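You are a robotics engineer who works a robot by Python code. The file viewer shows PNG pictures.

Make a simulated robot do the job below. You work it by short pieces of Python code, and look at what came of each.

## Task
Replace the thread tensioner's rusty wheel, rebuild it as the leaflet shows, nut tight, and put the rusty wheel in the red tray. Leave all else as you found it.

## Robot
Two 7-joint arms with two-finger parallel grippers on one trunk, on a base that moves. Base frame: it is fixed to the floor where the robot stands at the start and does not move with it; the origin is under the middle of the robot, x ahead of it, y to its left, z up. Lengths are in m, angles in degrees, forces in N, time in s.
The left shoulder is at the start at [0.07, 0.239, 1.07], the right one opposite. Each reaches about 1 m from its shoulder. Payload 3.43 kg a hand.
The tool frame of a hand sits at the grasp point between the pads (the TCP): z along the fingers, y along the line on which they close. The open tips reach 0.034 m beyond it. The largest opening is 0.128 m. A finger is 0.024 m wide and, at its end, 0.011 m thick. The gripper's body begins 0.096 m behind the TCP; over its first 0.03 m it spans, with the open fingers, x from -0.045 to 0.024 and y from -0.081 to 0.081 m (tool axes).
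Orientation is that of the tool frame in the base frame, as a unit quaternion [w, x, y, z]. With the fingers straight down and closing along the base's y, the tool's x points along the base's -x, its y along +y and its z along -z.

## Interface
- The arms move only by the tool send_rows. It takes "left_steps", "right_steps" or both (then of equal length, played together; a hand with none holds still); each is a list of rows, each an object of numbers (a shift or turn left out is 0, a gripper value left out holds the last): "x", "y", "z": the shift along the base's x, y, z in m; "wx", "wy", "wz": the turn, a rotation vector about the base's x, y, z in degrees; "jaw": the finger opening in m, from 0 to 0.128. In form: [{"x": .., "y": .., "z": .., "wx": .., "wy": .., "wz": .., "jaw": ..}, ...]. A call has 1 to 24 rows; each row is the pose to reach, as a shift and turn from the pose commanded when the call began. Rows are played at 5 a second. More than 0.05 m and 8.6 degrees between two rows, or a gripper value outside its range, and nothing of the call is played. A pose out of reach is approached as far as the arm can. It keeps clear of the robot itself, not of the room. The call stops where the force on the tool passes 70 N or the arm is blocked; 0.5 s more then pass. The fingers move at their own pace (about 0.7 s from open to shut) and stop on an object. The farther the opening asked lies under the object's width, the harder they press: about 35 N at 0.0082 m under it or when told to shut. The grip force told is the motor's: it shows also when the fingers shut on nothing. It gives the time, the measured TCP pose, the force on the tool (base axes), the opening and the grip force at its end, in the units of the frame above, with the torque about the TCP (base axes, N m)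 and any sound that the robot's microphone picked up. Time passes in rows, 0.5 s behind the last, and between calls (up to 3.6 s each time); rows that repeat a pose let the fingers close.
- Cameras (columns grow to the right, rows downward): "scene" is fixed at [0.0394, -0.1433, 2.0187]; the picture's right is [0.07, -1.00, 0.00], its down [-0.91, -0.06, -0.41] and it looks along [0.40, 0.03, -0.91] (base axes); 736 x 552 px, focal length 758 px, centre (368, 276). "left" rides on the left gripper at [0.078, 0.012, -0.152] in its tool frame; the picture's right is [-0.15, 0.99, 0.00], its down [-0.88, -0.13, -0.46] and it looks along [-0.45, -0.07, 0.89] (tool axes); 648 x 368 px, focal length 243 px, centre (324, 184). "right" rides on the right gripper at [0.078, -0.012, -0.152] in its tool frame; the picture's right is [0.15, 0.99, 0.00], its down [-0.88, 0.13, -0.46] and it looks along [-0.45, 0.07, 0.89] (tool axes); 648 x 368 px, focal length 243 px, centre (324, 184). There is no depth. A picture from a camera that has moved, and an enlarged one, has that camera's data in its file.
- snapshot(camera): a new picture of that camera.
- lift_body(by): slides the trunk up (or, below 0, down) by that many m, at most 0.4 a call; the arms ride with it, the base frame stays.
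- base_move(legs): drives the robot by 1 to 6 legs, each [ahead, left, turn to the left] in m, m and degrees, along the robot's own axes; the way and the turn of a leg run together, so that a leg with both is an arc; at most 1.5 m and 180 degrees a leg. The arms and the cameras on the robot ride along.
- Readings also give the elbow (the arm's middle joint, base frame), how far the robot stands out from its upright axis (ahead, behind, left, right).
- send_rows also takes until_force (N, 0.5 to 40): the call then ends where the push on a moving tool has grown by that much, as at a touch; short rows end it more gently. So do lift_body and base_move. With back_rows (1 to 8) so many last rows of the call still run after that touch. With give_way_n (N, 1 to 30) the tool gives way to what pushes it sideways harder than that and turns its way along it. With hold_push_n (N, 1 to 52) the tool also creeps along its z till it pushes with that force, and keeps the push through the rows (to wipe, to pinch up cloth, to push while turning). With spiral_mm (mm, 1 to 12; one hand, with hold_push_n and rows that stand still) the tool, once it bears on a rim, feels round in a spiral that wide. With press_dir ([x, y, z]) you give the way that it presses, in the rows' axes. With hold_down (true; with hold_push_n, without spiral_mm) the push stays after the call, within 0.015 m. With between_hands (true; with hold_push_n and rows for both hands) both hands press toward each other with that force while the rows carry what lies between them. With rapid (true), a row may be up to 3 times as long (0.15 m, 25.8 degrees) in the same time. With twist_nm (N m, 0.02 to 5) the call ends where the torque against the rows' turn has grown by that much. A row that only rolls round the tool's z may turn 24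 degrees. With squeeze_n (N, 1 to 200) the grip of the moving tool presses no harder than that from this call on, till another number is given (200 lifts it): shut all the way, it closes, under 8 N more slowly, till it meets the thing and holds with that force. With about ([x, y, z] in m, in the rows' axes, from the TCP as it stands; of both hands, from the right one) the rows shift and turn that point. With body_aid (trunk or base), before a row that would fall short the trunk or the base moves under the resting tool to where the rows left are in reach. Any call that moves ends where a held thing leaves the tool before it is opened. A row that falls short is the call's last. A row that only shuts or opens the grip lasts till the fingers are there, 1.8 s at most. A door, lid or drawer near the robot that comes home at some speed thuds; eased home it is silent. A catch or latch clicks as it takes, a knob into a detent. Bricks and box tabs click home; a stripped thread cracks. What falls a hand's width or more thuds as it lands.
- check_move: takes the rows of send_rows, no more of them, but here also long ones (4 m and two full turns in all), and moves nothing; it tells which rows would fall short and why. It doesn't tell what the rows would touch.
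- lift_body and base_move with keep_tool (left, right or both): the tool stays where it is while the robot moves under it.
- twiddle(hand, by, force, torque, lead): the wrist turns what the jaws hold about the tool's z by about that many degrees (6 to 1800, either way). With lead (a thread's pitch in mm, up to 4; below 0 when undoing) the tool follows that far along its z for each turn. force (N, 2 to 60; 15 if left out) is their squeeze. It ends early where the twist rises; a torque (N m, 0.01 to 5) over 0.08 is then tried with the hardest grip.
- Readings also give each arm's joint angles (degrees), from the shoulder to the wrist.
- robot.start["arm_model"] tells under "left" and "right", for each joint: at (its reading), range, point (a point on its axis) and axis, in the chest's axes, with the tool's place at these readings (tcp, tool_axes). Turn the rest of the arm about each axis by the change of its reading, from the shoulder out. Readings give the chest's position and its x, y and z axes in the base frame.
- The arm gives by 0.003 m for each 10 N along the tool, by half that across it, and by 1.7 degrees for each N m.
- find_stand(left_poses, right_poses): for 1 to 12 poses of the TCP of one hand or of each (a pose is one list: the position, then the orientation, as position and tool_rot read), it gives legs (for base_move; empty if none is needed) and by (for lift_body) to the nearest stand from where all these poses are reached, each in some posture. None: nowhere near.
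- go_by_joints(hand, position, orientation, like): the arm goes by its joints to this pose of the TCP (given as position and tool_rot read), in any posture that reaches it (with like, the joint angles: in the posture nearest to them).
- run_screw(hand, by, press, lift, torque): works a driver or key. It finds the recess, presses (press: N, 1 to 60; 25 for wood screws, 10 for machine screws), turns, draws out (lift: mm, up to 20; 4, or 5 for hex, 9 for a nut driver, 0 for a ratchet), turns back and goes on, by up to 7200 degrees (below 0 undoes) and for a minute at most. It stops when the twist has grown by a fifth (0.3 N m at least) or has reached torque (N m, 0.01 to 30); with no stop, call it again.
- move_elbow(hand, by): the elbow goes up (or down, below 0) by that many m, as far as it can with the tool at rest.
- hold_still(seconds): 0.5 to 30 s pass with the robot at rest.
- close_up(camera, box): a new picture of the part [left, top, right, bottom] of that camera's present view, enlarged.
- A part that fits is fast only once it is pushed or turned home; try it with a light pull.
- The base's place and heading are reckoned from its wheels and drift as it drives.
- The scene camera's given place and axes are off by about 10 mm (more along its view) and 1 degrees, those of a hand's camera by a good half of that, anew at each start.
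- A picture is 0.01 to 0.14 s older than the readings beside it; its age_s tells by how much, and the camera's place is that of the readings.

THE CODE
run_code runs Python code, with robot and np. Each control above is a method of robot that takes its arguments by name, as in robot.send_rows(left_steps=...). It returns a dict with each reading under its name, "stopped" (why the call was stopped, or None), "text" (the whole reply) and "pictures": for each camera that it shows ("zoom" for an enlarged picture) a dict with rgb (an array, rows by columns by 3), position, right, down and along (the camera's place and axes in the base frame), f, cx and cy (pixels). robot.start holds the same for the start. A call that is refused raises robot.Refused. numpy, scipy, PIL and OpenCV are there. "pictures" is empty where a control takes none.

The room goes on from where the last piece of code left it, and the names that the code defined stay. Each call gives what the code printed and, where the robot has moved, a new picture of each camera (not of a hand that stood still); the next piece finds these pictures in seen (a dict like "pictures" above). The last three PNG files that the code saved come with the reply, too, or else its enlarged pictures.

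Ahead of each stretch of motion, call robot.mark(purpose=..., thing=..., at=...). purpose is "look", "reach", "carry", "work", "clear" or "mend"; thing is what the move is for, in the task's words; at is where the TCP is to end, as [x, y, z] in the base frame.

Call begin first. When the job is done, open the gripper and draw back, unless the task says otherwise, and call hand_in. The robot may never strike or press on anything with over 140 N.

Request:
begin()

```text
The code runs in /workdir/runs/start0.
t: 0.0
left_position: [0.711, 0.0392, 1.0207]
left_tool_rot: [-0.001, 0.0, 1.0, 0.0]
left_ft_force: [0.2, 0.3, 0.7]
left_wrist_torque: [0.01, -0.01, 0.02]
left_grip_width: 0.1278
left_finger_force: 0.1
left_joint angles: [94.9, 7.3, -64.0, 60.9, 80.7, -115.4, 52.6]
left_elbow: [0.498, 0.2633, 1.123]
right_position: [0.3608, -0.3782, 1.006]
right_tool_rot: [-0.001, 0.0, 1.0, 0.0]
right_ft_force: [-1.1, -0.2, -1.2]
right_wrist_torque: [0.03, 0.02, 0.05]
right_grip_width: 0.1278
right_finger_force: 0.1
right_joint angles: [89.3, 73.3, -52.5, 135.2, -62.3, 115.2, -112.0]
right_elbow: [0.2191, -0.6392, 1.0865]
trunk travel left (down, up): [-0.55, 0.39]
robot x, y, heading: [0.001, -0.0026, 0.1]
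stands out: [0.769, 0.299, 0.35, 0.724]
chest position: [0.0045, -0.0023, 1.0709]
chest axes: [[1.0, 0.0, -0.0039], [0.0, 1.0, 0.0017], [0.0039, -0.0017, 1.0]]
at 0 s; pictures: scene, right, left
```

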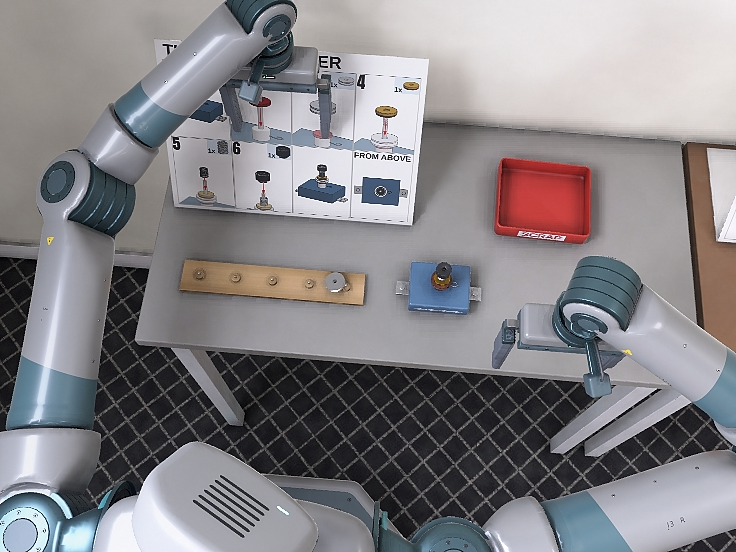

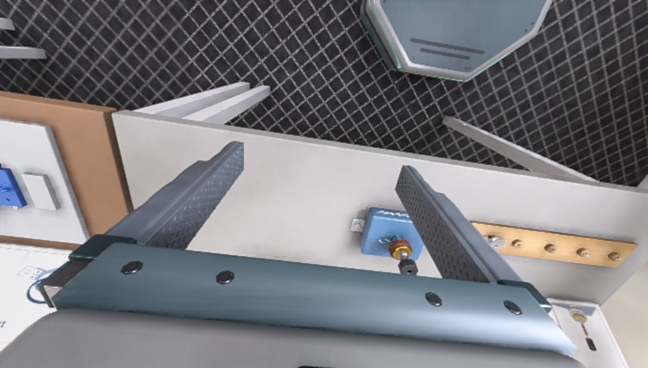

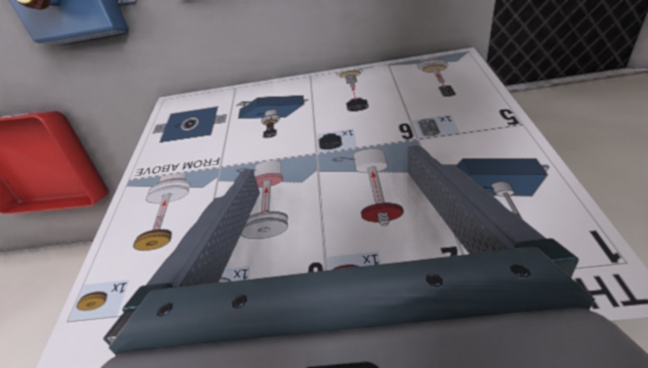

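```python
from PIL import Image
def save(p,name,scale=1):
    im=Image.fromarray(np.asarray(p['rgb']).astype(np.uint8))
    if scale!=1: im=im.resize((int(im.width*scale),int(im.height*scale)),Image.LANCZOS)
    im.save(name)
def zoom(cam,box,name):
    r=robot.close_up(camera=cam,box=box)
    p=r['pictures']['zoom']; save(p,name); 
    print(name,p['rgb'].shape,{k:v for k,v in p.items() if k!='rgb'})
    return p
z1=zoom('scene',[150,30,440,240],'z1.png')
z2=zoom('scene',[385,240,495,325],'z2.png')
z3=zoom('scene',[170,220,380,330],'z3.png')
print(robot.start.keys())
print(robot.start['arm_model'])
```

```text
z1.png (552, 736, 3) {'position': array([ 0.0394, -0.1433,  2.0187]), 'right': array([ 0.0655, -0.9978,  0.    ]), 'down': array([-0.9121, -0.0599, -0.4056]), 'along': array([ 0.4047,  0.0266, -0.9141]), 'f': 1924.5, 'cx': 553.3, 'cy': 633.8, 'age_s': 0.035}
z2.png (552, 736, 3) {'position': array([ 0.0394, -0.1433,  2.0187]), 'right': array([ 0.0655, -0.9978,  0.    ]), 'down': array([-0.9121, -0.0599, -0.4056]), 'along': array([ 0.4047,  0.0266, -0.9141]), 'f': 4924.5, 'cx': -99.6, 'cy': 233.8, 'age_s': 0.035}
z3.png (552, 736, 3) {'position': array([ 0.0394, -0.1433,  2.0187]), 'right': array([ 0.0655, -0.9978,  0.    ]), 'down': array([-0.9121, -0.0599, -0.4056]), 'along': array([ 0.4047,  0.0266, -0.9141]), 'f': 2657.7, 'cx': 693.9, 'cy': 279.5, 'age_s': 0.035}
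dict_keys(['stopped', 'text', 't', 'left_position', 'left_tool_rot', 'left_ft_force', 'left_wrist_torque', 'left_grip_width', 'left_finger_force', 'left_joint angles', 'left_elbow', 'right_position', 'right_tool_rot', 'right_ft_force', 'right_wrist_torque', 'right_grip_width', 'right_finger_force', 'right_joint angles', 'right_elbow', 'trunk travel left (down, up)', 'robot x, y, heading', 'stands out', 'chest position', 'chest axes', 'pictures', 'arm_model'])
{'left': {'at': [94.86, 7.27, -64.02, 60.88, 80.71, -115.39, 52.59], 'range': [[-66.0, 170.0], [-23.0, 147.0], [-147.0, 147.0], [2.0, 144.0], [-164.0, 164.0], [-115.0, 115.0], [-172.0, 172.0]], 'point': [[0.0658, 0.1651, 0.0003], [0.0658, 0.2412, 0.0002], [0.1928, 0.2575, 0.0115], [0.4915, 0.2664, 0.0524], [0.5773, 0.207, 0.0945], [0.7023, 0.0429, 0.1938], [0.7027, 0.0428, 0.1388]], 'axis': [[0.0, -1.0, 0.0017], [-0.0886, 0.0017, 0.9961], [-0.9881, -0.1267, -0.0877], [0.1348, -0.436, -0.8898], [-0.546, 0.7167, -0.4339], [-0.7943, -0.6075, -0.0041], [-0.0067, 0.0021, 1.0]], 'slides': [False, False, False, False, False, False, False], 'tcp': [0.7039, 0.0424, -0.0422], 'tool_axes': [[-1.0, -0.0001, -0.0067], [-0.0001, 1.0, -0.0021], [0.0067, -0.0021, -1.0]]}, 'right': {'at': [89.28, 73.33, -52.46, 135.18, -62.33, 115.16, -111.97], 'range': [[-66.0, 170.0], [-23.0, 147.0], [-147.0, 147.0], [2.0, 144.0], [-164.0, 164.0], [-115.0, 115.0], [-172.0, 172.0]], 'point': [[0.0658, -0.1615, 0.0009], [0.0658, -0.2377, 0.001], [0.1027, -0.3608, 0.0009], [0.2137, -0.6406, 0.0203], [0.2741, -0.5668, 0.08], [0.3509, -0.3744, 0.1774], [0.3513, -0.3746, 0.1224]], 'axis': [[0.0, -1.0, 0.0017], [-0.0086, -0.0017, -1.0], [0.2868, -0.958, -0.0009], [-0.5769, -0.1735, 0.7982], [0.3357, 0.8405, 0.4253], [-0.9274, 0.374, -0.0072], [0.0068, -0.0025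, -1.0]], 'slides': [False, False, False, False, False, False, False], 'tcp': [0.3526, -0.375, -0.0586], 'tool_axes': [[-1.0, -0.0001, -0.0068], [0.0, 1.0, -0.0025], [0.0068, -0.0025, -1.0]]}}
at 0 s; pictures: z1.png, z2.png, z3.png
```

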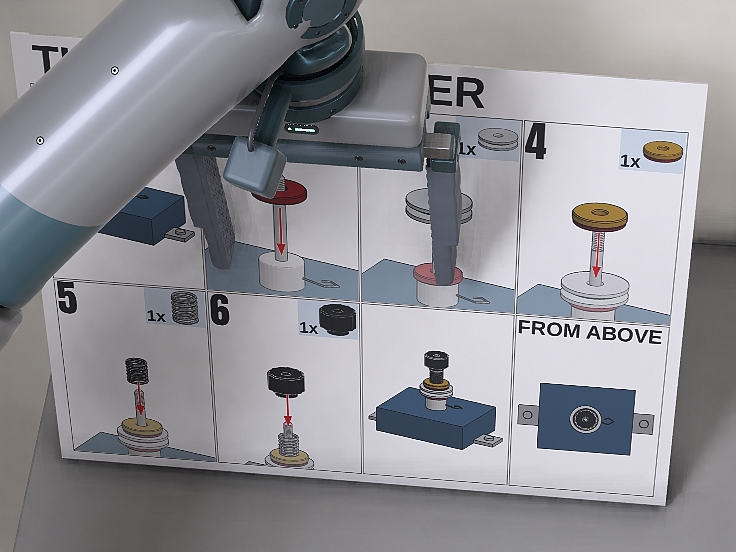

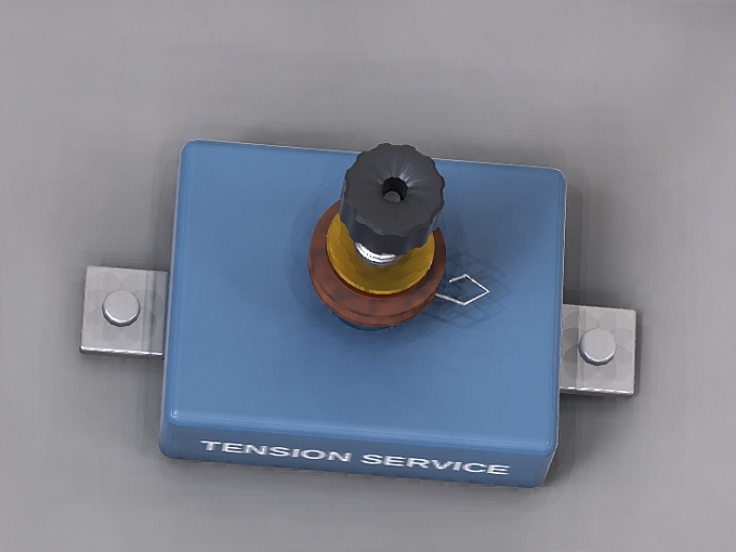

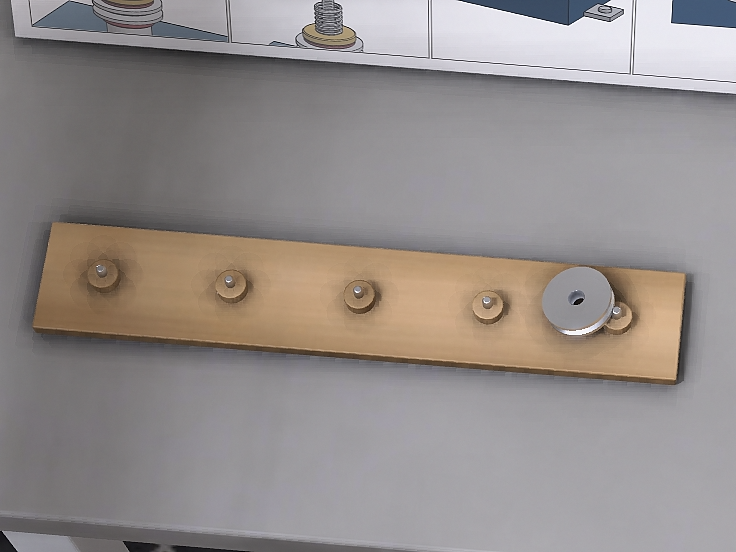

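```python
z1=zoom('scene',[310,60,432,152],'z1.png')
z2=zoom('scene',[170,130,300,227],'z2.png')
z3=zoom('scene',[290,130,420,227],'z3.png')
```

```text
z1.png (552, 736, 3) {'position': array([ 0.0394, -0.1433,  2.0187]), 'right': array([ 0.0655, -0.9978,  0.    ]), 'down': array([-0.9121, -0.0599, -0.4056]), 'along': array([ 0.4047,  0.0266, -0.9141]), 'f': 4549.8, 'cx': 350.0, 'cy': 1296.0, 'age_s': 0.035}
z2.png (552, 736, 3) {'position': array([ 0.0394, -0.1433,  2.0187]), 'right': array([ 0.0655, -0.9978,  0.    ]), 'down': array([-0.9121, -0.0599, -0.4056]), 'along': array([ 0.4047,  0.0266, -0.9141]), 'f': 4293.2, 'cx': 1121.0, 'cy': 828.0, 'age_s': 0.035}
z3.png (552, 736, 3) {'position': array([ 0.0394, -0.1433,  2.0187]), 'right': array([ 0.0655, -0.9978,  0.    ]), 'down': array([-0.9121, -0.0599, -0.4056]), 'along': array([ 0.4047,  0.0266, -0.9141]), 'f': 4293.2, 'cx': 441.6, 'cy': 828.0, 'age_s': 0.035}
at 0 s; pictures: z1.png, z2.png, z3.png
```

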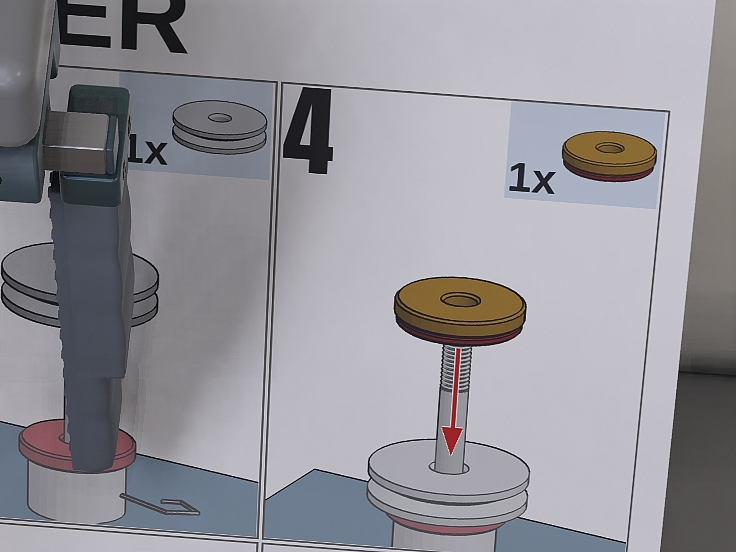

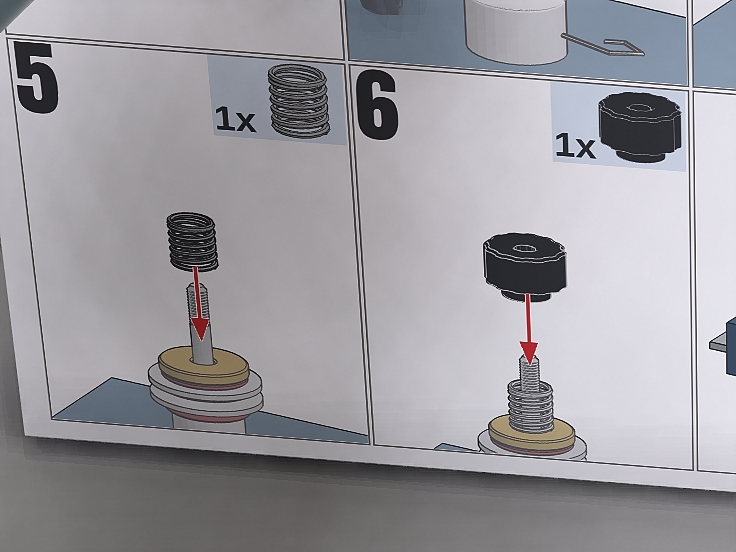

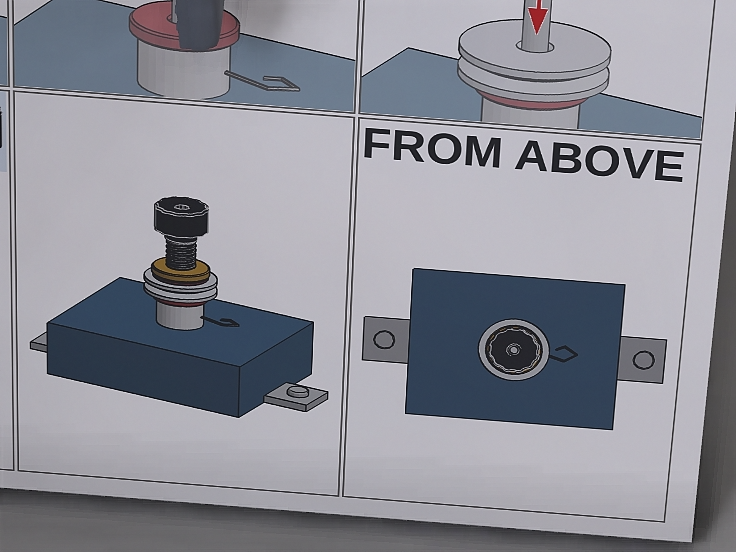

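```python
z4=zoom('left',[320,130,648,330],'z4.png')
z5=zoom('right',[340,195,450,290],'z5.png')
z6=zoom('right',[460,205,648,290],'z6.png')
```

```text
z4.png (368, 648, 3) {'position': array([0.6357, 0.0496, 1.1743]), 'right': array([ 1.462e-01,  9.892e-01, -3.000e-04]), 'down': array([ 0.8807, -0.13  ,  0.4554]), 'along': array([ 0.4504, -0.0669, -0.8903]), 'f': 446.7, 'cx': 51.8, 'cy': 99.4, 'age_s': 0.017}
z5.png (368, 648, 3) {'position': array([ 0.284 , -0.3902,  1.1598]), 'right': array([-0.1455,  0.9893,  0.003 ]), 'down': array([0.8811, 0.1282, 0.4552]), 'along': array([ 0.45  ,  0.0689, -0.8903]), 'f': 940.3, 'cx': 49.0, 'cy': -42.6, 'age_s': 0.018}
z6.png (368, 648, 3) {'position': array([ 0.284 , -0.3902,  1.1598]), 'right': array([-0.1455,  0.9893,  0.003 ]), 'down': array([0.8811, 0.1282, 0.4552]), 'along': array([ 0.45  ,  0.0689, -0.8903]), 'f': 836.7, 'cx': -468.8, 'cy': -34.9, 'age_s': 0.018}
at 0 s; pictures: z4.png, z5.png, z6.png
```

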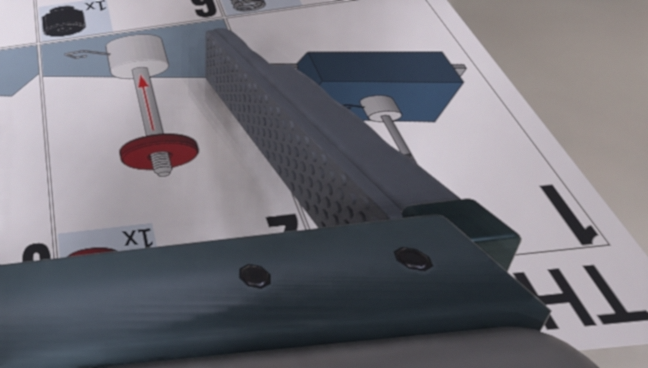

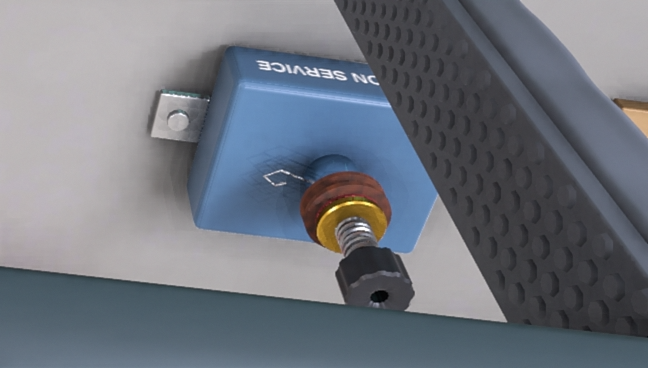

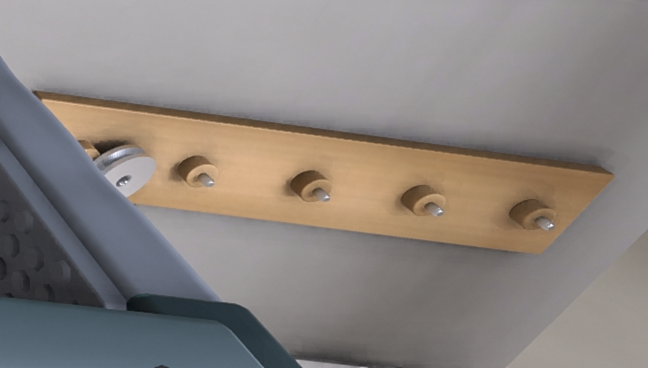

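```python
z1=zoom('scene',[295,255,375,315],'z1.png')
z2=zoom('left',[520,220,648,340],'z2.png')
z3=zoom('scene',[145,30,265,120],'z3.png')
```

```text
z1.png (552, 736, 3) {'position': array([ 0.0394, -0.1433,  2.0187]), 'right': array([ 0.0655, -0.9978,  0.    ]), 'down': array([-0.9121, -0.0599, -0.4056]), 'along': array([ 0.4047,  0.0266, -0.9141]), 'f': 6976.4, 'cx': 671.6, 'cy': 193.2, 'age_s': 0.035}
z2.png (368, 648, 3) {'position': array([0.6357, 0.0496, 1.1743]), 'right': array([ 1.462e-01,  9.892e-01, -3.000e-04]), 'down': array([ 0.8807, -0.13  ,  0.4554]), 'along': array([ 0.4504, -0.0669, -0.8903]), 'f': 744.4, 'cx': -345.6, 'cy': -110.4, 'age_s': 0.017}
z3.png (552, 736, 3) {'position': array([ 0.0394, -0.1433,  2.0187]), 'right': array([ 0.0655, -0.9978,  0.    ]), 'down': array([-0.9121, -0.0599, -0.4056]), 'along': array([ 0.4047,  0.0266, -0.9141]), 'f': 4650.9, 'cx': 1367.7, 'cy': 1508.8, 'age_s': 0.035}
at 0 s; pictures: z1.png, z2.png, z3.png
```

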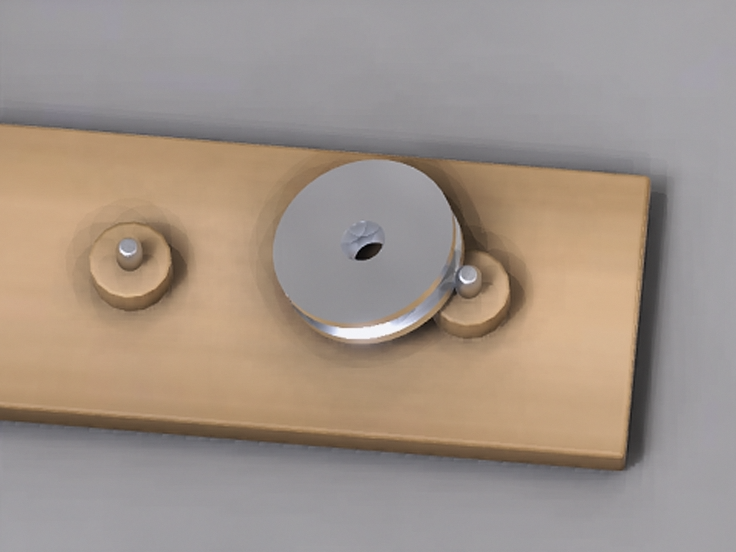

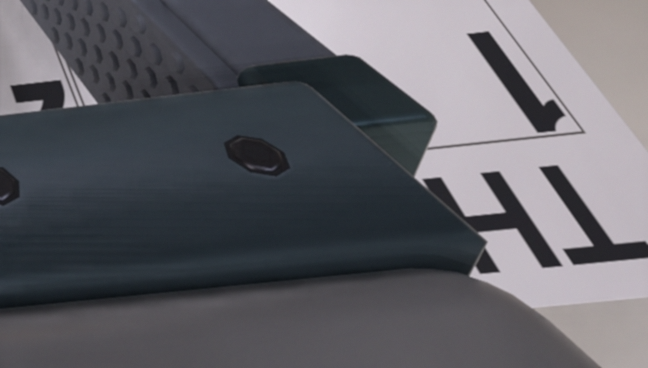

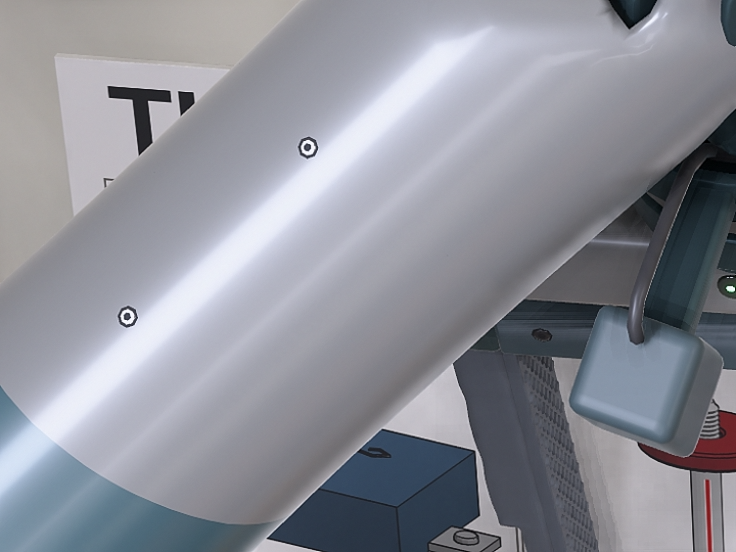

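```python
from scipy.spatial.transform import Rotation as Rot
np.set_printoptions(precision=4,suppress=True)
def ray(p,u,v):
    d=np.array(p['along'])+(u-p['cx'])/p['f']*np.array(p['right'])+(v-p['cy'])/p['f']*np.array(p['down'])
    return np.array(p['position']),d/np.linalg.norm(d)
def tri(rs):
    A=np.zeros((3,3));b=np.zeros(3)
    for o,d in rs:
        M=np.eye(3)-np.outer(d,d);A+=M;b+=M@o
    X=np.linalg.solve(A,b)
    return X,[np.linalg.norm(np.cross(X-o,d)) for o,d in rs]
def onz(p,u,v,z):
    o,d=ray(p,u,v);return o+d*(z-o[2])/d[2]
def proj(p,X):
    d=np.array(X)-np.array(p['position']);w=d@np.array(p['along'])
    return np.array([p['cx']+p['f']*(d@np.array(p['right']))/w,p['cy']+p['f']*(d@np.array(p['down']))/w])
S0=robot.start['pictures']['scene'];R0=robot.start['pictures']['right'];L0=robot.start['pictures']['left']
def var(p,f,cx,cy):
    q=dict(p);q.update(f=f,cx=cx,cy=cy);return q
sa=var(S0,2657.7,693.9,279.5);ra=var(R0,836.7,-468.8,-34.9)
for a,b in zip([(99,268),(229,279),(358,290),(486,301)],[(549,225),(438,212),(326,197),(210,183)]):
    print('peg',tri([ray(sa,*a),ray(ra,*b)]))
sb=var(S0,4924.5,-99.6,233.8);rb=var(R0,940.3,49,-42.6)
print('nut',tri([ray(sb,395,188),ray(rb,379,296)]))
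print('bolt R',tri([ray(sb,597,344),ray(rb,178,121)]))
print('hook',tri([ray(sb,488,291),ray(rb,264,177)]))
print('board corner',tri([ray(sa,33,328),ray(ra,613,175)]))
print('board corner',tri([ray(sa,52,223),ray(ra,545,253)]))
print('wheel',tri([ray(sa,577,297),ray(ra,124,181)]))
```

```text
peg (array([0.5353, 0.1817, 0.8381]), [np.float64(0.013044039274729372), np.float64(0.013044039274729287)])
peg (array([0.5346, 0.1182, 0.8379]), [np.float64(0.012280876649163643), np.float64(0.012280876649163634)])
peg (array([0.5336, 0.0555, 0.8371]), [np.float64(0.011963525911307792), np.float64(0.011963525911307709)])
peg (array([ 0.5338, -0.0065,  0.8351]), [np.float64(0.011073654582809211), np.float64(0.011073654582809372)])
nut (array([ 0.547 , -0.2284,  0.9023]), [np.float64(0.007774395854091676), np.float64(0.007774395854091559)])
bolt R (array([ 0.5531, -0.292 ,  0.797 ]), [np.float64(0.007830583332023775), np.float64(0.007830583332023442)])
hook (array([ 0.5494, -0.2588,  0.8363]), [np.float64(0.007789795863244925), np.float64(0.007789795863244828)])
board corner (array([0.5068, 0.2112, 0.8266]), [np.float64(0.0126602850215105), np.float64(0.012660285021510459)])
board corner (array([0.562 , 0.2116, 0.828 ]), [np.float64(0.01329703789083792), np.float64(0.013297037890837545)])
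wheel (array([ 0.5394, -0.0499,  0.834 ]), [np.float64(0.010980215404772203), np.float64(0.010980215404772087)])
at 0 s; pictures: none, as the robot has not moved
```

```python
def Rq(q): return Rot.from_quat([q[1],q[2],q[3],q[0]])
f1=zoom('right',[180,125,288,186],'z1.png')
f2=zoom('right',[365,155,473,216],'z2.png')
st=robot.start
Rt=Rq(st['right_tool_rot']).as_matrix();Pt=np.array(st['right_position'])
for s,p in ((-1,f1),(1,f2)):
    for x in (-0.012,0.012):
        for t in (0,0.011):
            print(s,x,t,proj(p,Pt+Rt@np.array([x,s*(0.0639+t),0.034])))
print(Rt.T@(R0['position']-Pt),Rt.T@R0['right'],Rt.T@R0['down'],Rt.T@R0['along'],R0['f'],R0['cx'],R0['cy'])
print(repr(st['right_position']),repr(st['right_tool_rot']),repr(R0['position']))
```

```text
z1.png (368, 648, 3) {'position': array([ 0.284 , -0.3902,  1.1598]), 'right': array([-0.1455,  0.9893,  0.003 ]), 'down': array([0.8811, 0.1282, 0.4552]), 'along': array([ 0.45  ,  0.0689, -0.8903]), 'f': 1456.5, 'cx': 864.0, 'cy': 355.0, 'age_s': 0.018}
z2.png (368, 648, 3) {'position': array([ 0.284 , -0.3902,  1.1598]), 'right': array([-0.1455,  0.9893,  0.003 ]), 'down': array([0.8811, 0.1282, 0.4552]), 'along': array([ 0.45  ,  0.0689, -0.8903]), 'f': 1456.5, 'cx': -246.0, 'cy': 175.0, 'age_s': 0.018}
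-1 -0.012 0 [400.2435 255.0542]
-1 -0.012 0.011 [320.3602 244.5535]
-1 0.012 0 [400.544   89.7896]
-1 0.012 0.011 [316.1501  78.0433]
1 -0.012 0 [176.5504 191.5599]
1 -0.012 0.011 [249.4137 201.1378]
1 0.012 0 [224.5215  39.784 ]
1 0.012 0.011 [301.1104  50.4439]
[ 0.0771 -0.012  -0.1536] [ 0.1455  0.9893 -0.0027] [-0.8802  0.1282 -0.457 ] [-0.4518  0.0689  0.8894] 242.7 324.0 184.0
[0.3608, -0.3782, 1.006] [-0.001, 0.0, 1.0, 0.0] array([ 0.284 , -0.3902,  1.1598])
at 0 s; pictures: z1.png, z2.png
```

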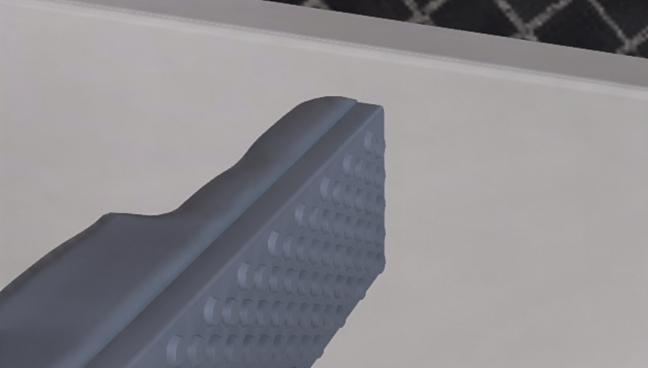

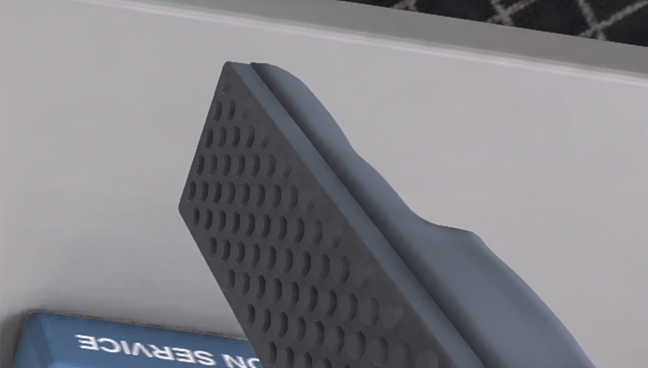

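```python
import time, cv2, pickle
def mosaic(cam,box=None,k=6):
    W,H=(736,552) if cam=='scene' else (648,368)
    base=robot.snapshot(camera=cam)['pictures'][cam]
    if box is None: box=[0,0,W,H]
    out=np.zeros((H*k,W*k,3),np.float32); wt=np.zeros((H*k,W*k),np.float32)
    w,h=W/k,H/k
    nx=int(np.ceil((box[2]-box[0])/(w-4)));ny=int(np.ceil((box[3]-box[1])/(h-4)))
    for j in range(ny):
        for i in range(nx):
            l=min(int(box[0]+i*(w-4)),int(W-w));t=min(int(box[1]+j*(h-4)),int(H-h))
            p=robot.close_up(camera=cam,box=[l,t,l+int(w),t+int(h)])['pictures']['zoom']
            s=base['f']*k/p['f']
            # continuous coordinates (pixel i covers i..i+1)
            M=np.array([[s,0,k*base['cx']-s*p['cx']+0.5*s-0.5],[0,s,k*base['cy']-s*p['cy']+0.5*s-0.5]])
            im=cv2.warpAffine(p['rgb'].astype(np.float32),M,(W*k,H*k),flags=cv2.INTER_LINEAR)
            m=cv2.warpAffine(np.ones((H,W),np.float32),M,(W*k,H*k),flags=cv2.INTER_LINEAR)
            out+=im;wt+=m
    big=cv2.resize(base['rgb'],(W*k,H*k),interpolation=cv2.INTER_CUBIC).astype(np.float32)
    ok=wt>0.5
    big[ok]=out[ok]/wt[ok][:,None]
    q=dict(base);q.update(rgb=np.clip(big,0,255).astype(np.uint8),f=base['f']*k,cx=base['cx']*k,cy=base['cy']*k)
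    return q
t0=time.time()
V={}
V['r0']=mosaic('right',[340,195,648,290]);V['r0']['read']={k:v for k,v in st.items() if k!='pictures'}
print(time.time()-t0)
V['s0']=mosaic('scene',[170,150,600,325])
print(time.time()-t0)
def crop(p,box,name,scale=1,marks=None,grid=None):
    l,t,r,b=[int(x) for x in box]
    im=p['rgb'][t:b,l:r].copy()
    im=cv2.resize(im,None,fx=scale,fy=scale,interpolation=cv2.INTER_CUBIC)
    if marks is not None:
        for m in marks:
            c=(int(round(((m[0]-l)*scale-0.5)*16)),int(round(((m[1]-t)*scale-0.5)*16)))
            cv2.circle(im,c,int(1.2*16),(0,255,0) if len(m)<3 else m[2],-1,cv2.LINE_AA,4)
    Image.fromarray(im).save(name)
crop(V['r0'],[2040,1170,2700,1740],'z1.png',1.5)
print(robot.check_move(right_steps=[{'x':0.186,'y':0.15,'z':-0.03},{'x':0.186,'y':0.15,'z':-0.14},{'x':0.174,'y':0.37,'z':-0.03},{'x':0.174,'y':0.37,'z':-0.16},{'x':0.174,'y':0.5,'z':-0.16}])['text'])
```

```text
10.781562805175781
29.18822956085205
every row is in reach
at 0 s; pictures: scene, z1.png
```

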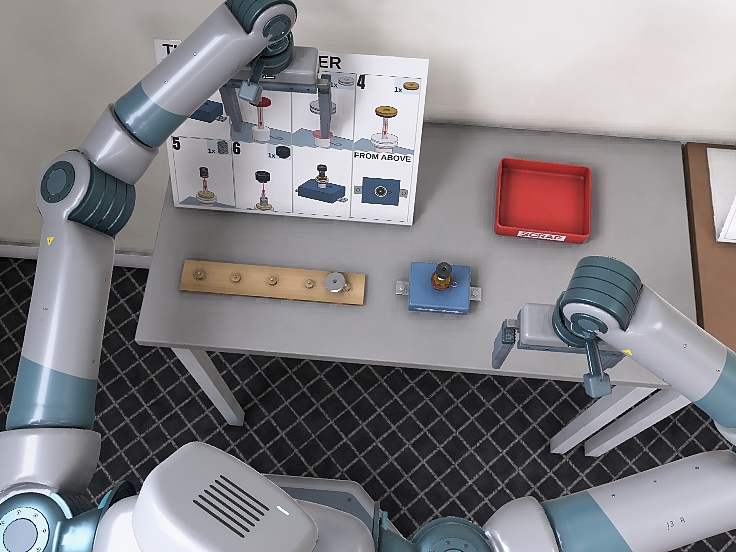

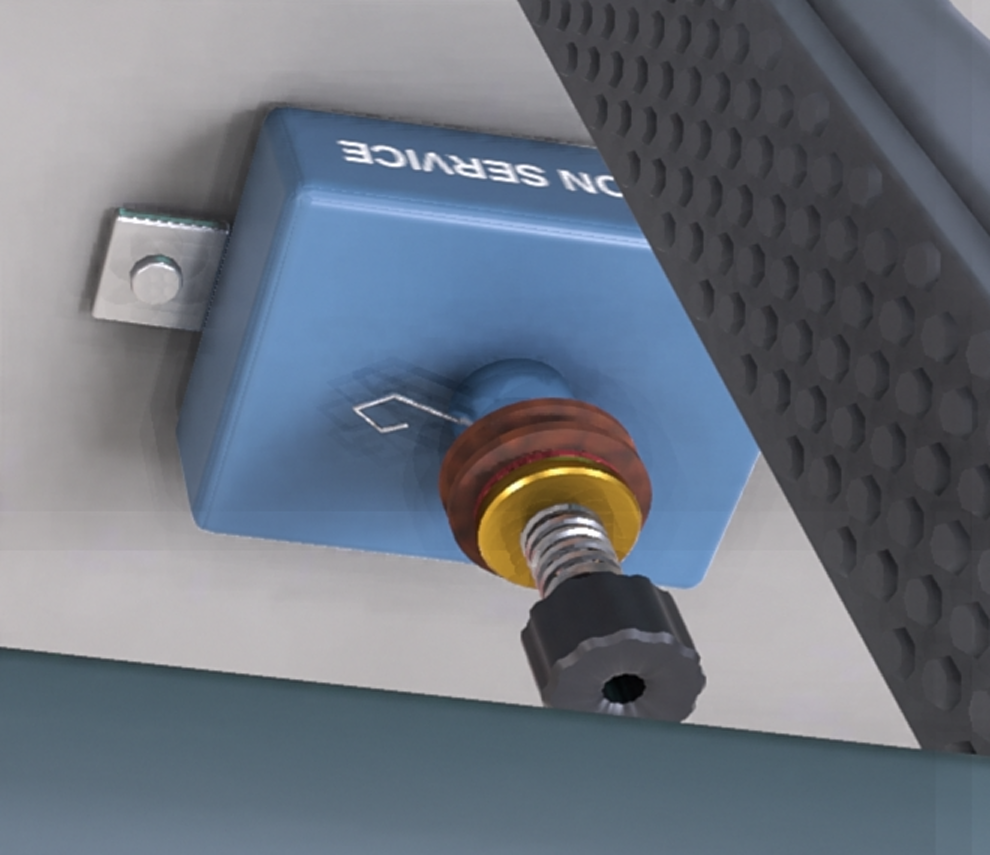

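```python
RDOWN=Rot.from_quat([0,1,0,0])
cmd={'right':{'p':np.array(st['right_position']),'R':Rq(st['right_tool_rot']),'jaw':0.128},
     'left':{'p':np.array(st['left_position']),'R':Rq(st['left_tool_rot']),'jaw':0.128}}
last=None
def brief(r,hand='right'):
    print('t',r['t'],'stopped',r['stopped'],'p',r[hand+'_position'],'q',r[hand+'_tool_rot'],'F',r[hand+'_ft_force'],'T',r[hand+'_wrist_torque'],'w',r[hand+'_grip_width'],'gf',r[hand+'_finger_force'],'J',r[hand+'_joint angles'])
def yawR(deg): return Rot.from_euler('z',deg,degrees=True)*RDOWN
def mkrows(hand,poses):
    c=cmd[hand];rows=[]
    for p,R,j in poses:
        d=np.array(p)-c['p'];w=(R*c['R'].inv()).as_rotvec(degrees=True)
        row=dict(x=float(d[0]),y=float(d[1]),z=float(d[2]),wx=float(w[0]),wy=float(w[1]),wz=float(w[2]))
        if j is not None: row['jaw']=float(j)
        rows.append(row)
    return rows
def play(hand,poses,**kw):
    global last
    r=robot.send_rows(**{hand+'_steps':mkrows(hand,poses)},**kw);last=r
    c=cmd[hand]
    if r['stopped'] is None and not any(k in kw for k in ('hold_push_n','give_way_n')):
        c['p']=np.array(poses[-1][0],float);c['R']=poses[-1][1]
    else:
        c['p']=np.array(r[hand+'_position']);c['R']=Rq(r[hand+'_tool_rot'])
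    for p,R,j in poses:
        if j is not None: c['jaw']=j
    brief(r,hand);return r
def line(hand,p,R=None,jaw=None,n=None,step=0.03,astep=6.5):
    c=cmd[hand];p=np.array(p,float)
    if R is None: R=c['R']
    rv=(R*c['R'].inv()).as_rotvec()
    if n is None: n=int(max(2,np.ceil(1.5*np.linalg.norm(p-c['p'])/step),np.ceil(1.5*np.degrees(np.linalg.norm(rv))/astep)))
    out=[]
    for i in range(1,n+1):
        u=i/n;s=u*u*(3-2*u)
        out.append((c['p']+s*(p-c['p']),Rot.from_rotvec(rv*s)*c['R'],None if jaw is None else c['jaw']+s*(jaw-c['jaw'])))
    return out
def shot(name,cam='right',box=None):
    V[name]=mosaic(cam,box);V[name]['read']={k:v for k,v in last.items() if k!='pictures'};return V[name]
robot.mark(purpose='reach',thing='nut',at=[0.547,-0.228,0.925])
r=play('right',line('right',[0.50,-0.265,0.995],RDOWN,0.075))
print(r['text'])
```

```text
t 3.5 stopped None p [0.4985, -0.2645, 0.996] q [0.002, 0.0, 1.0, 0.001] F [-0.5, -0.2, -0.7] T [0.01, -0.01, -0.03] w 0.075 gf 0.1 J [102.4, 51.8, -78.4, 118.7, -73.0, 104.5, -110.1]
t: 3.5
left_position: [0.7113, 0.0391, 1.0207]
left_tool_rot: [-0.001, 0.0, 1.0, 0.0]
left_ft_force: [0.6, -0.3, 0.1]
left_wrist_torque: [0.0, 0.01, -0.01]
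left_grip_width: 0.1278
left_finger_force: 0.1
left_joint angles: [94.7, 7.2, -64.1, 61.0, 80.7, -115.4, 52.7]
left_elbow: [0.4973, 0.2647, 1.1232]
right_position: [0.4985, -0.2645, 0.996]
right_tool_rot: [0.002, 0.0, 1.0, 0.001]
right_ft_force: [-0.5, -0.2, -0.7]
right_wrist_torque: [0.01, -0.01, -0.03]
right_grip_width: 0.075
right_finger_force: 0.1
right_joint angles: [102.4, 51.8, -78.4, 118.7, -73.0, 104.5, -110.1]
right_elbow: [0.3515, -0.5568, 1.1398]
right joints allow a turn about the tool's z of: [290.0, -60.0]
trunk travel left (down, up): [-0.55, 0.39]
robot x, y, heading: [0.001, -0.0026, 0.1]
stands out: [0.77, 0.299, 0.35, 0.632]
chest position: [0.005, -0.0006, 1.072]
chest axes: [[1.0, 0.0, -0.0045], [0.0, 1.0, 0.0012], [0.0045, -0.0012, 1.0]]
at 4 s; pictures: scene, right
```

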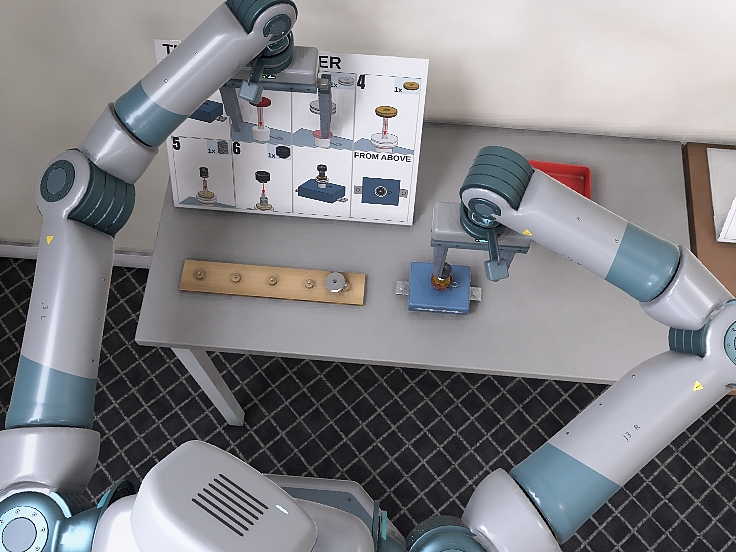

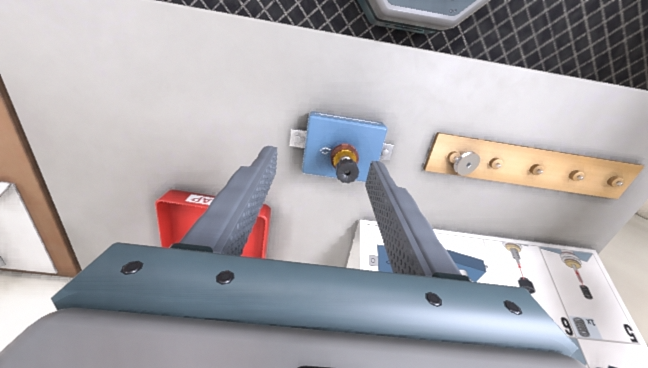

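```python
p=shot('r1',box=[240,105,648,215])
crop(p,[1500,630,2450,1200],'z1.png',1.4)
crop(p,[2500,760,3200,1160],'z2.png',2)
crop(p,[3100,860,3888,1260],'z3.png',1.8)
Rt=Rq(last['right_tool_rot']).as_matrix();Pt=np.array(last['right_position'])
print(Rt.T@(p['position']-Pt),Rt.T@p['right'],Rt.T@p['down'],Rt.T@p['along'])
```

```text
[ 0.0765 -0.0118 -0.1523] [0.1462 0.9893 0.0002] [-0.8804  0.1302 -0.4558] [-0.4509  0.0665  0.8901]
at 4 s; pictures: z1.png, z2.png, z3.png
```

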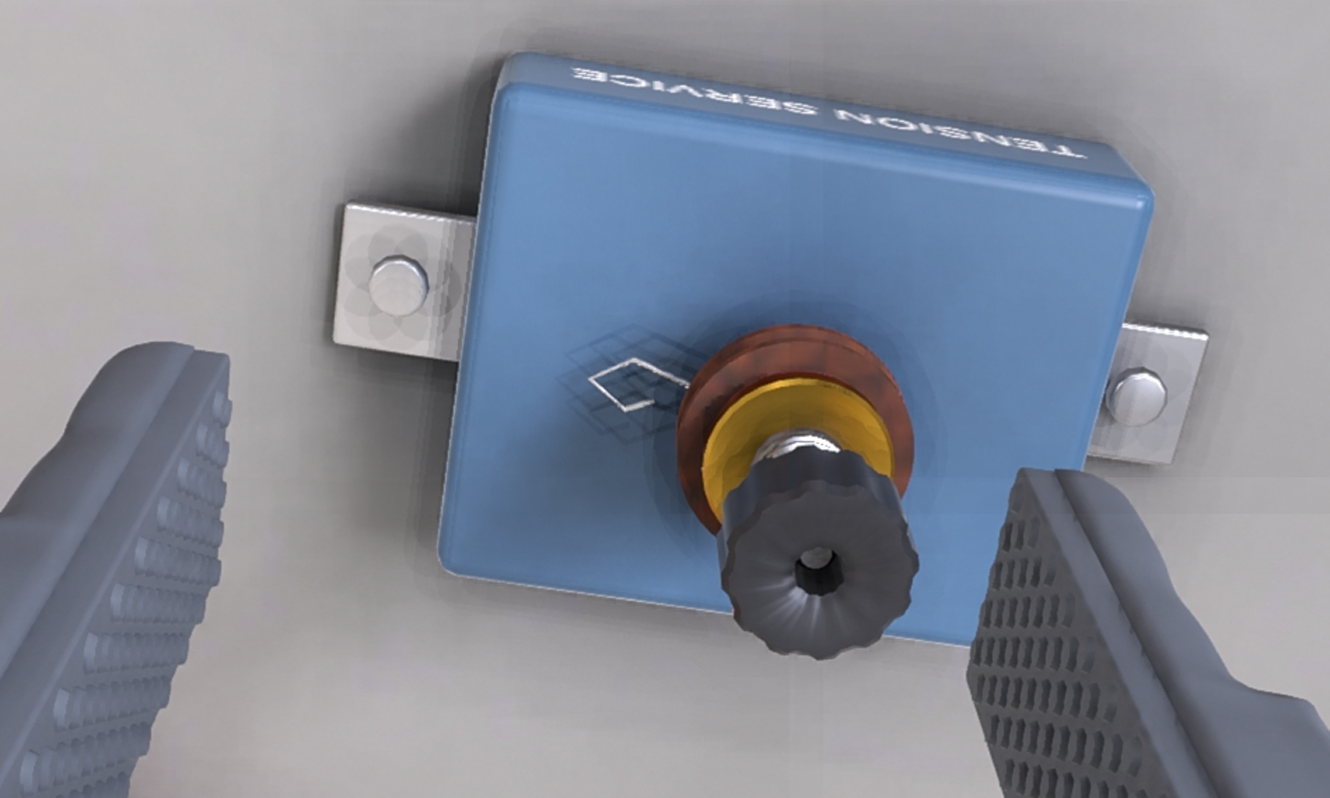

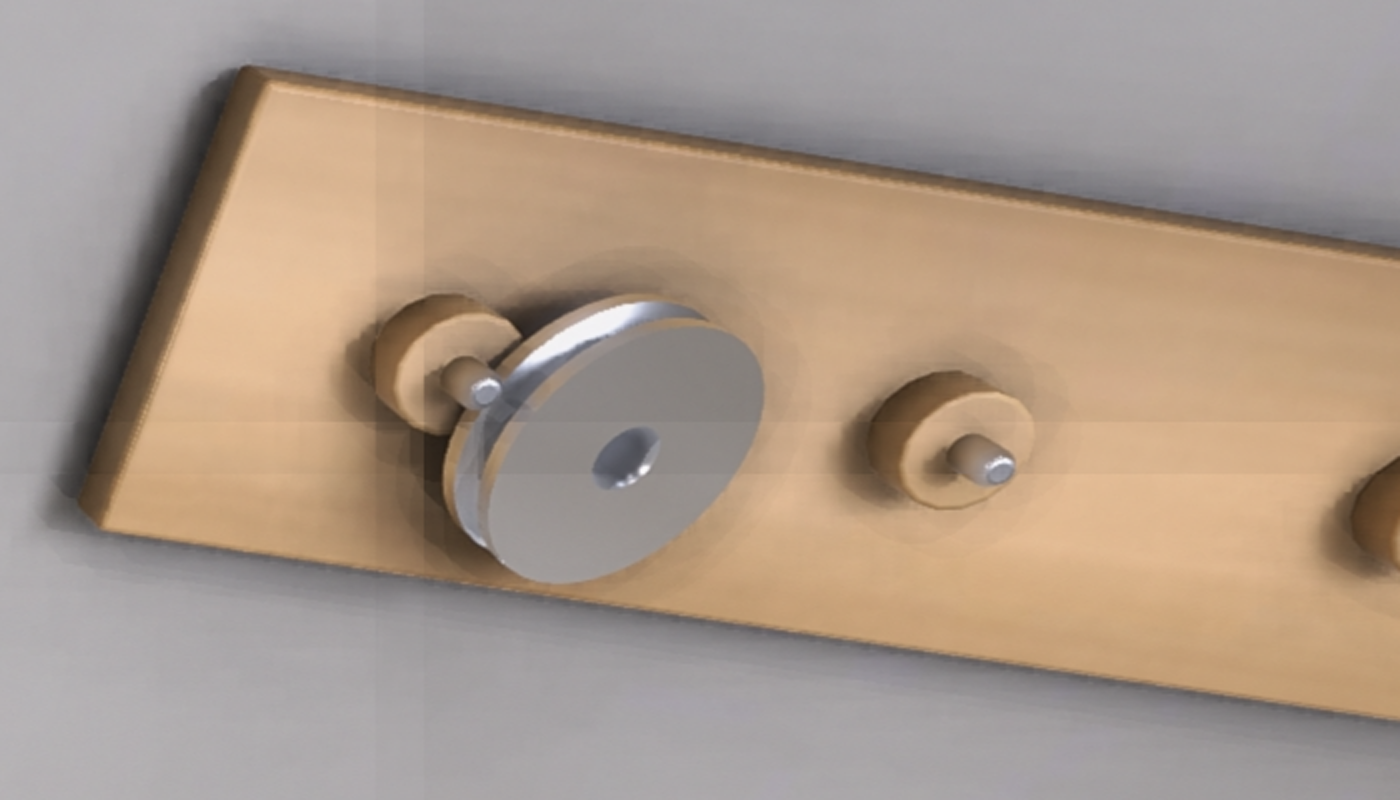

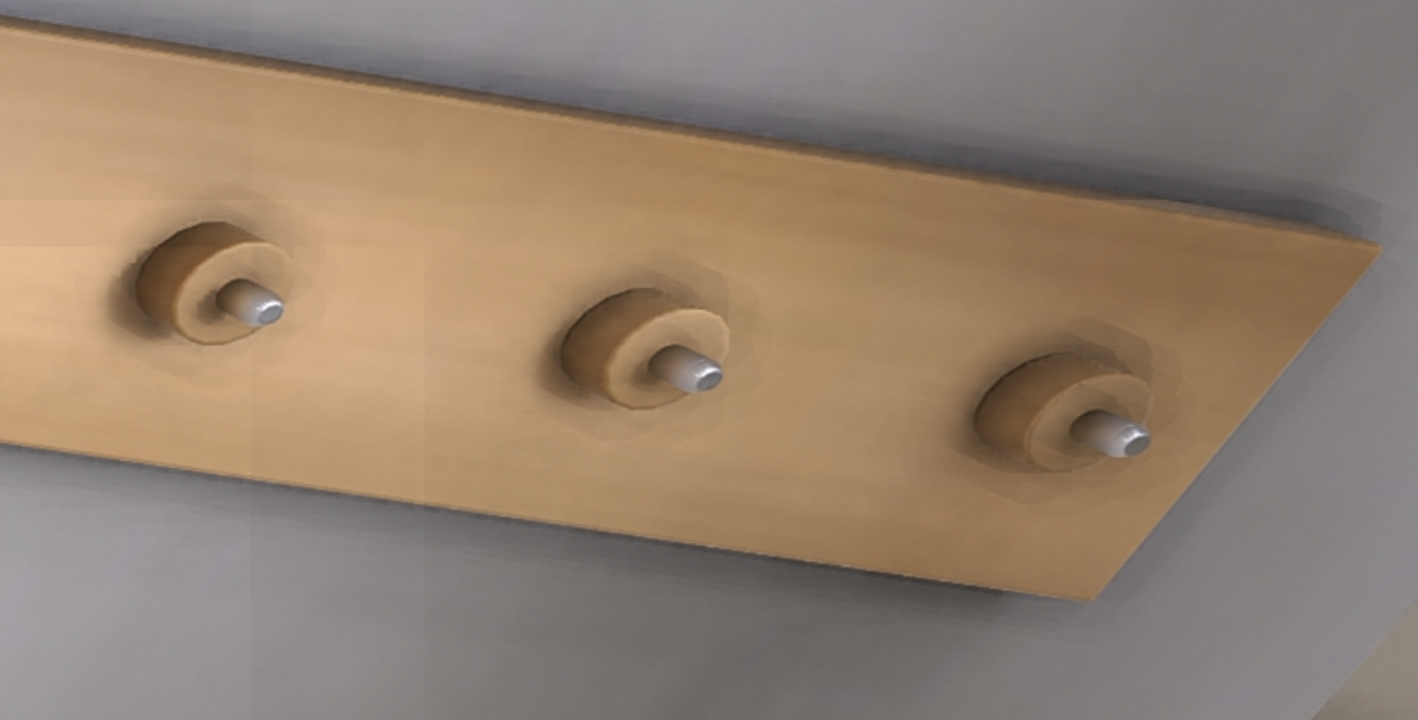

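```python
crop(V['r0'],[2850,1330,3850,1630],'z1.png',1.5)
crop(V['s0'],[1060,1540,2220,1850],'z2.png',1.3)
crop(V['s0'],[2350,1520,2930,1920],'z3.png',2)
```

```text
at 4 s; pictures: z1.png, z2.png, z3.png
```

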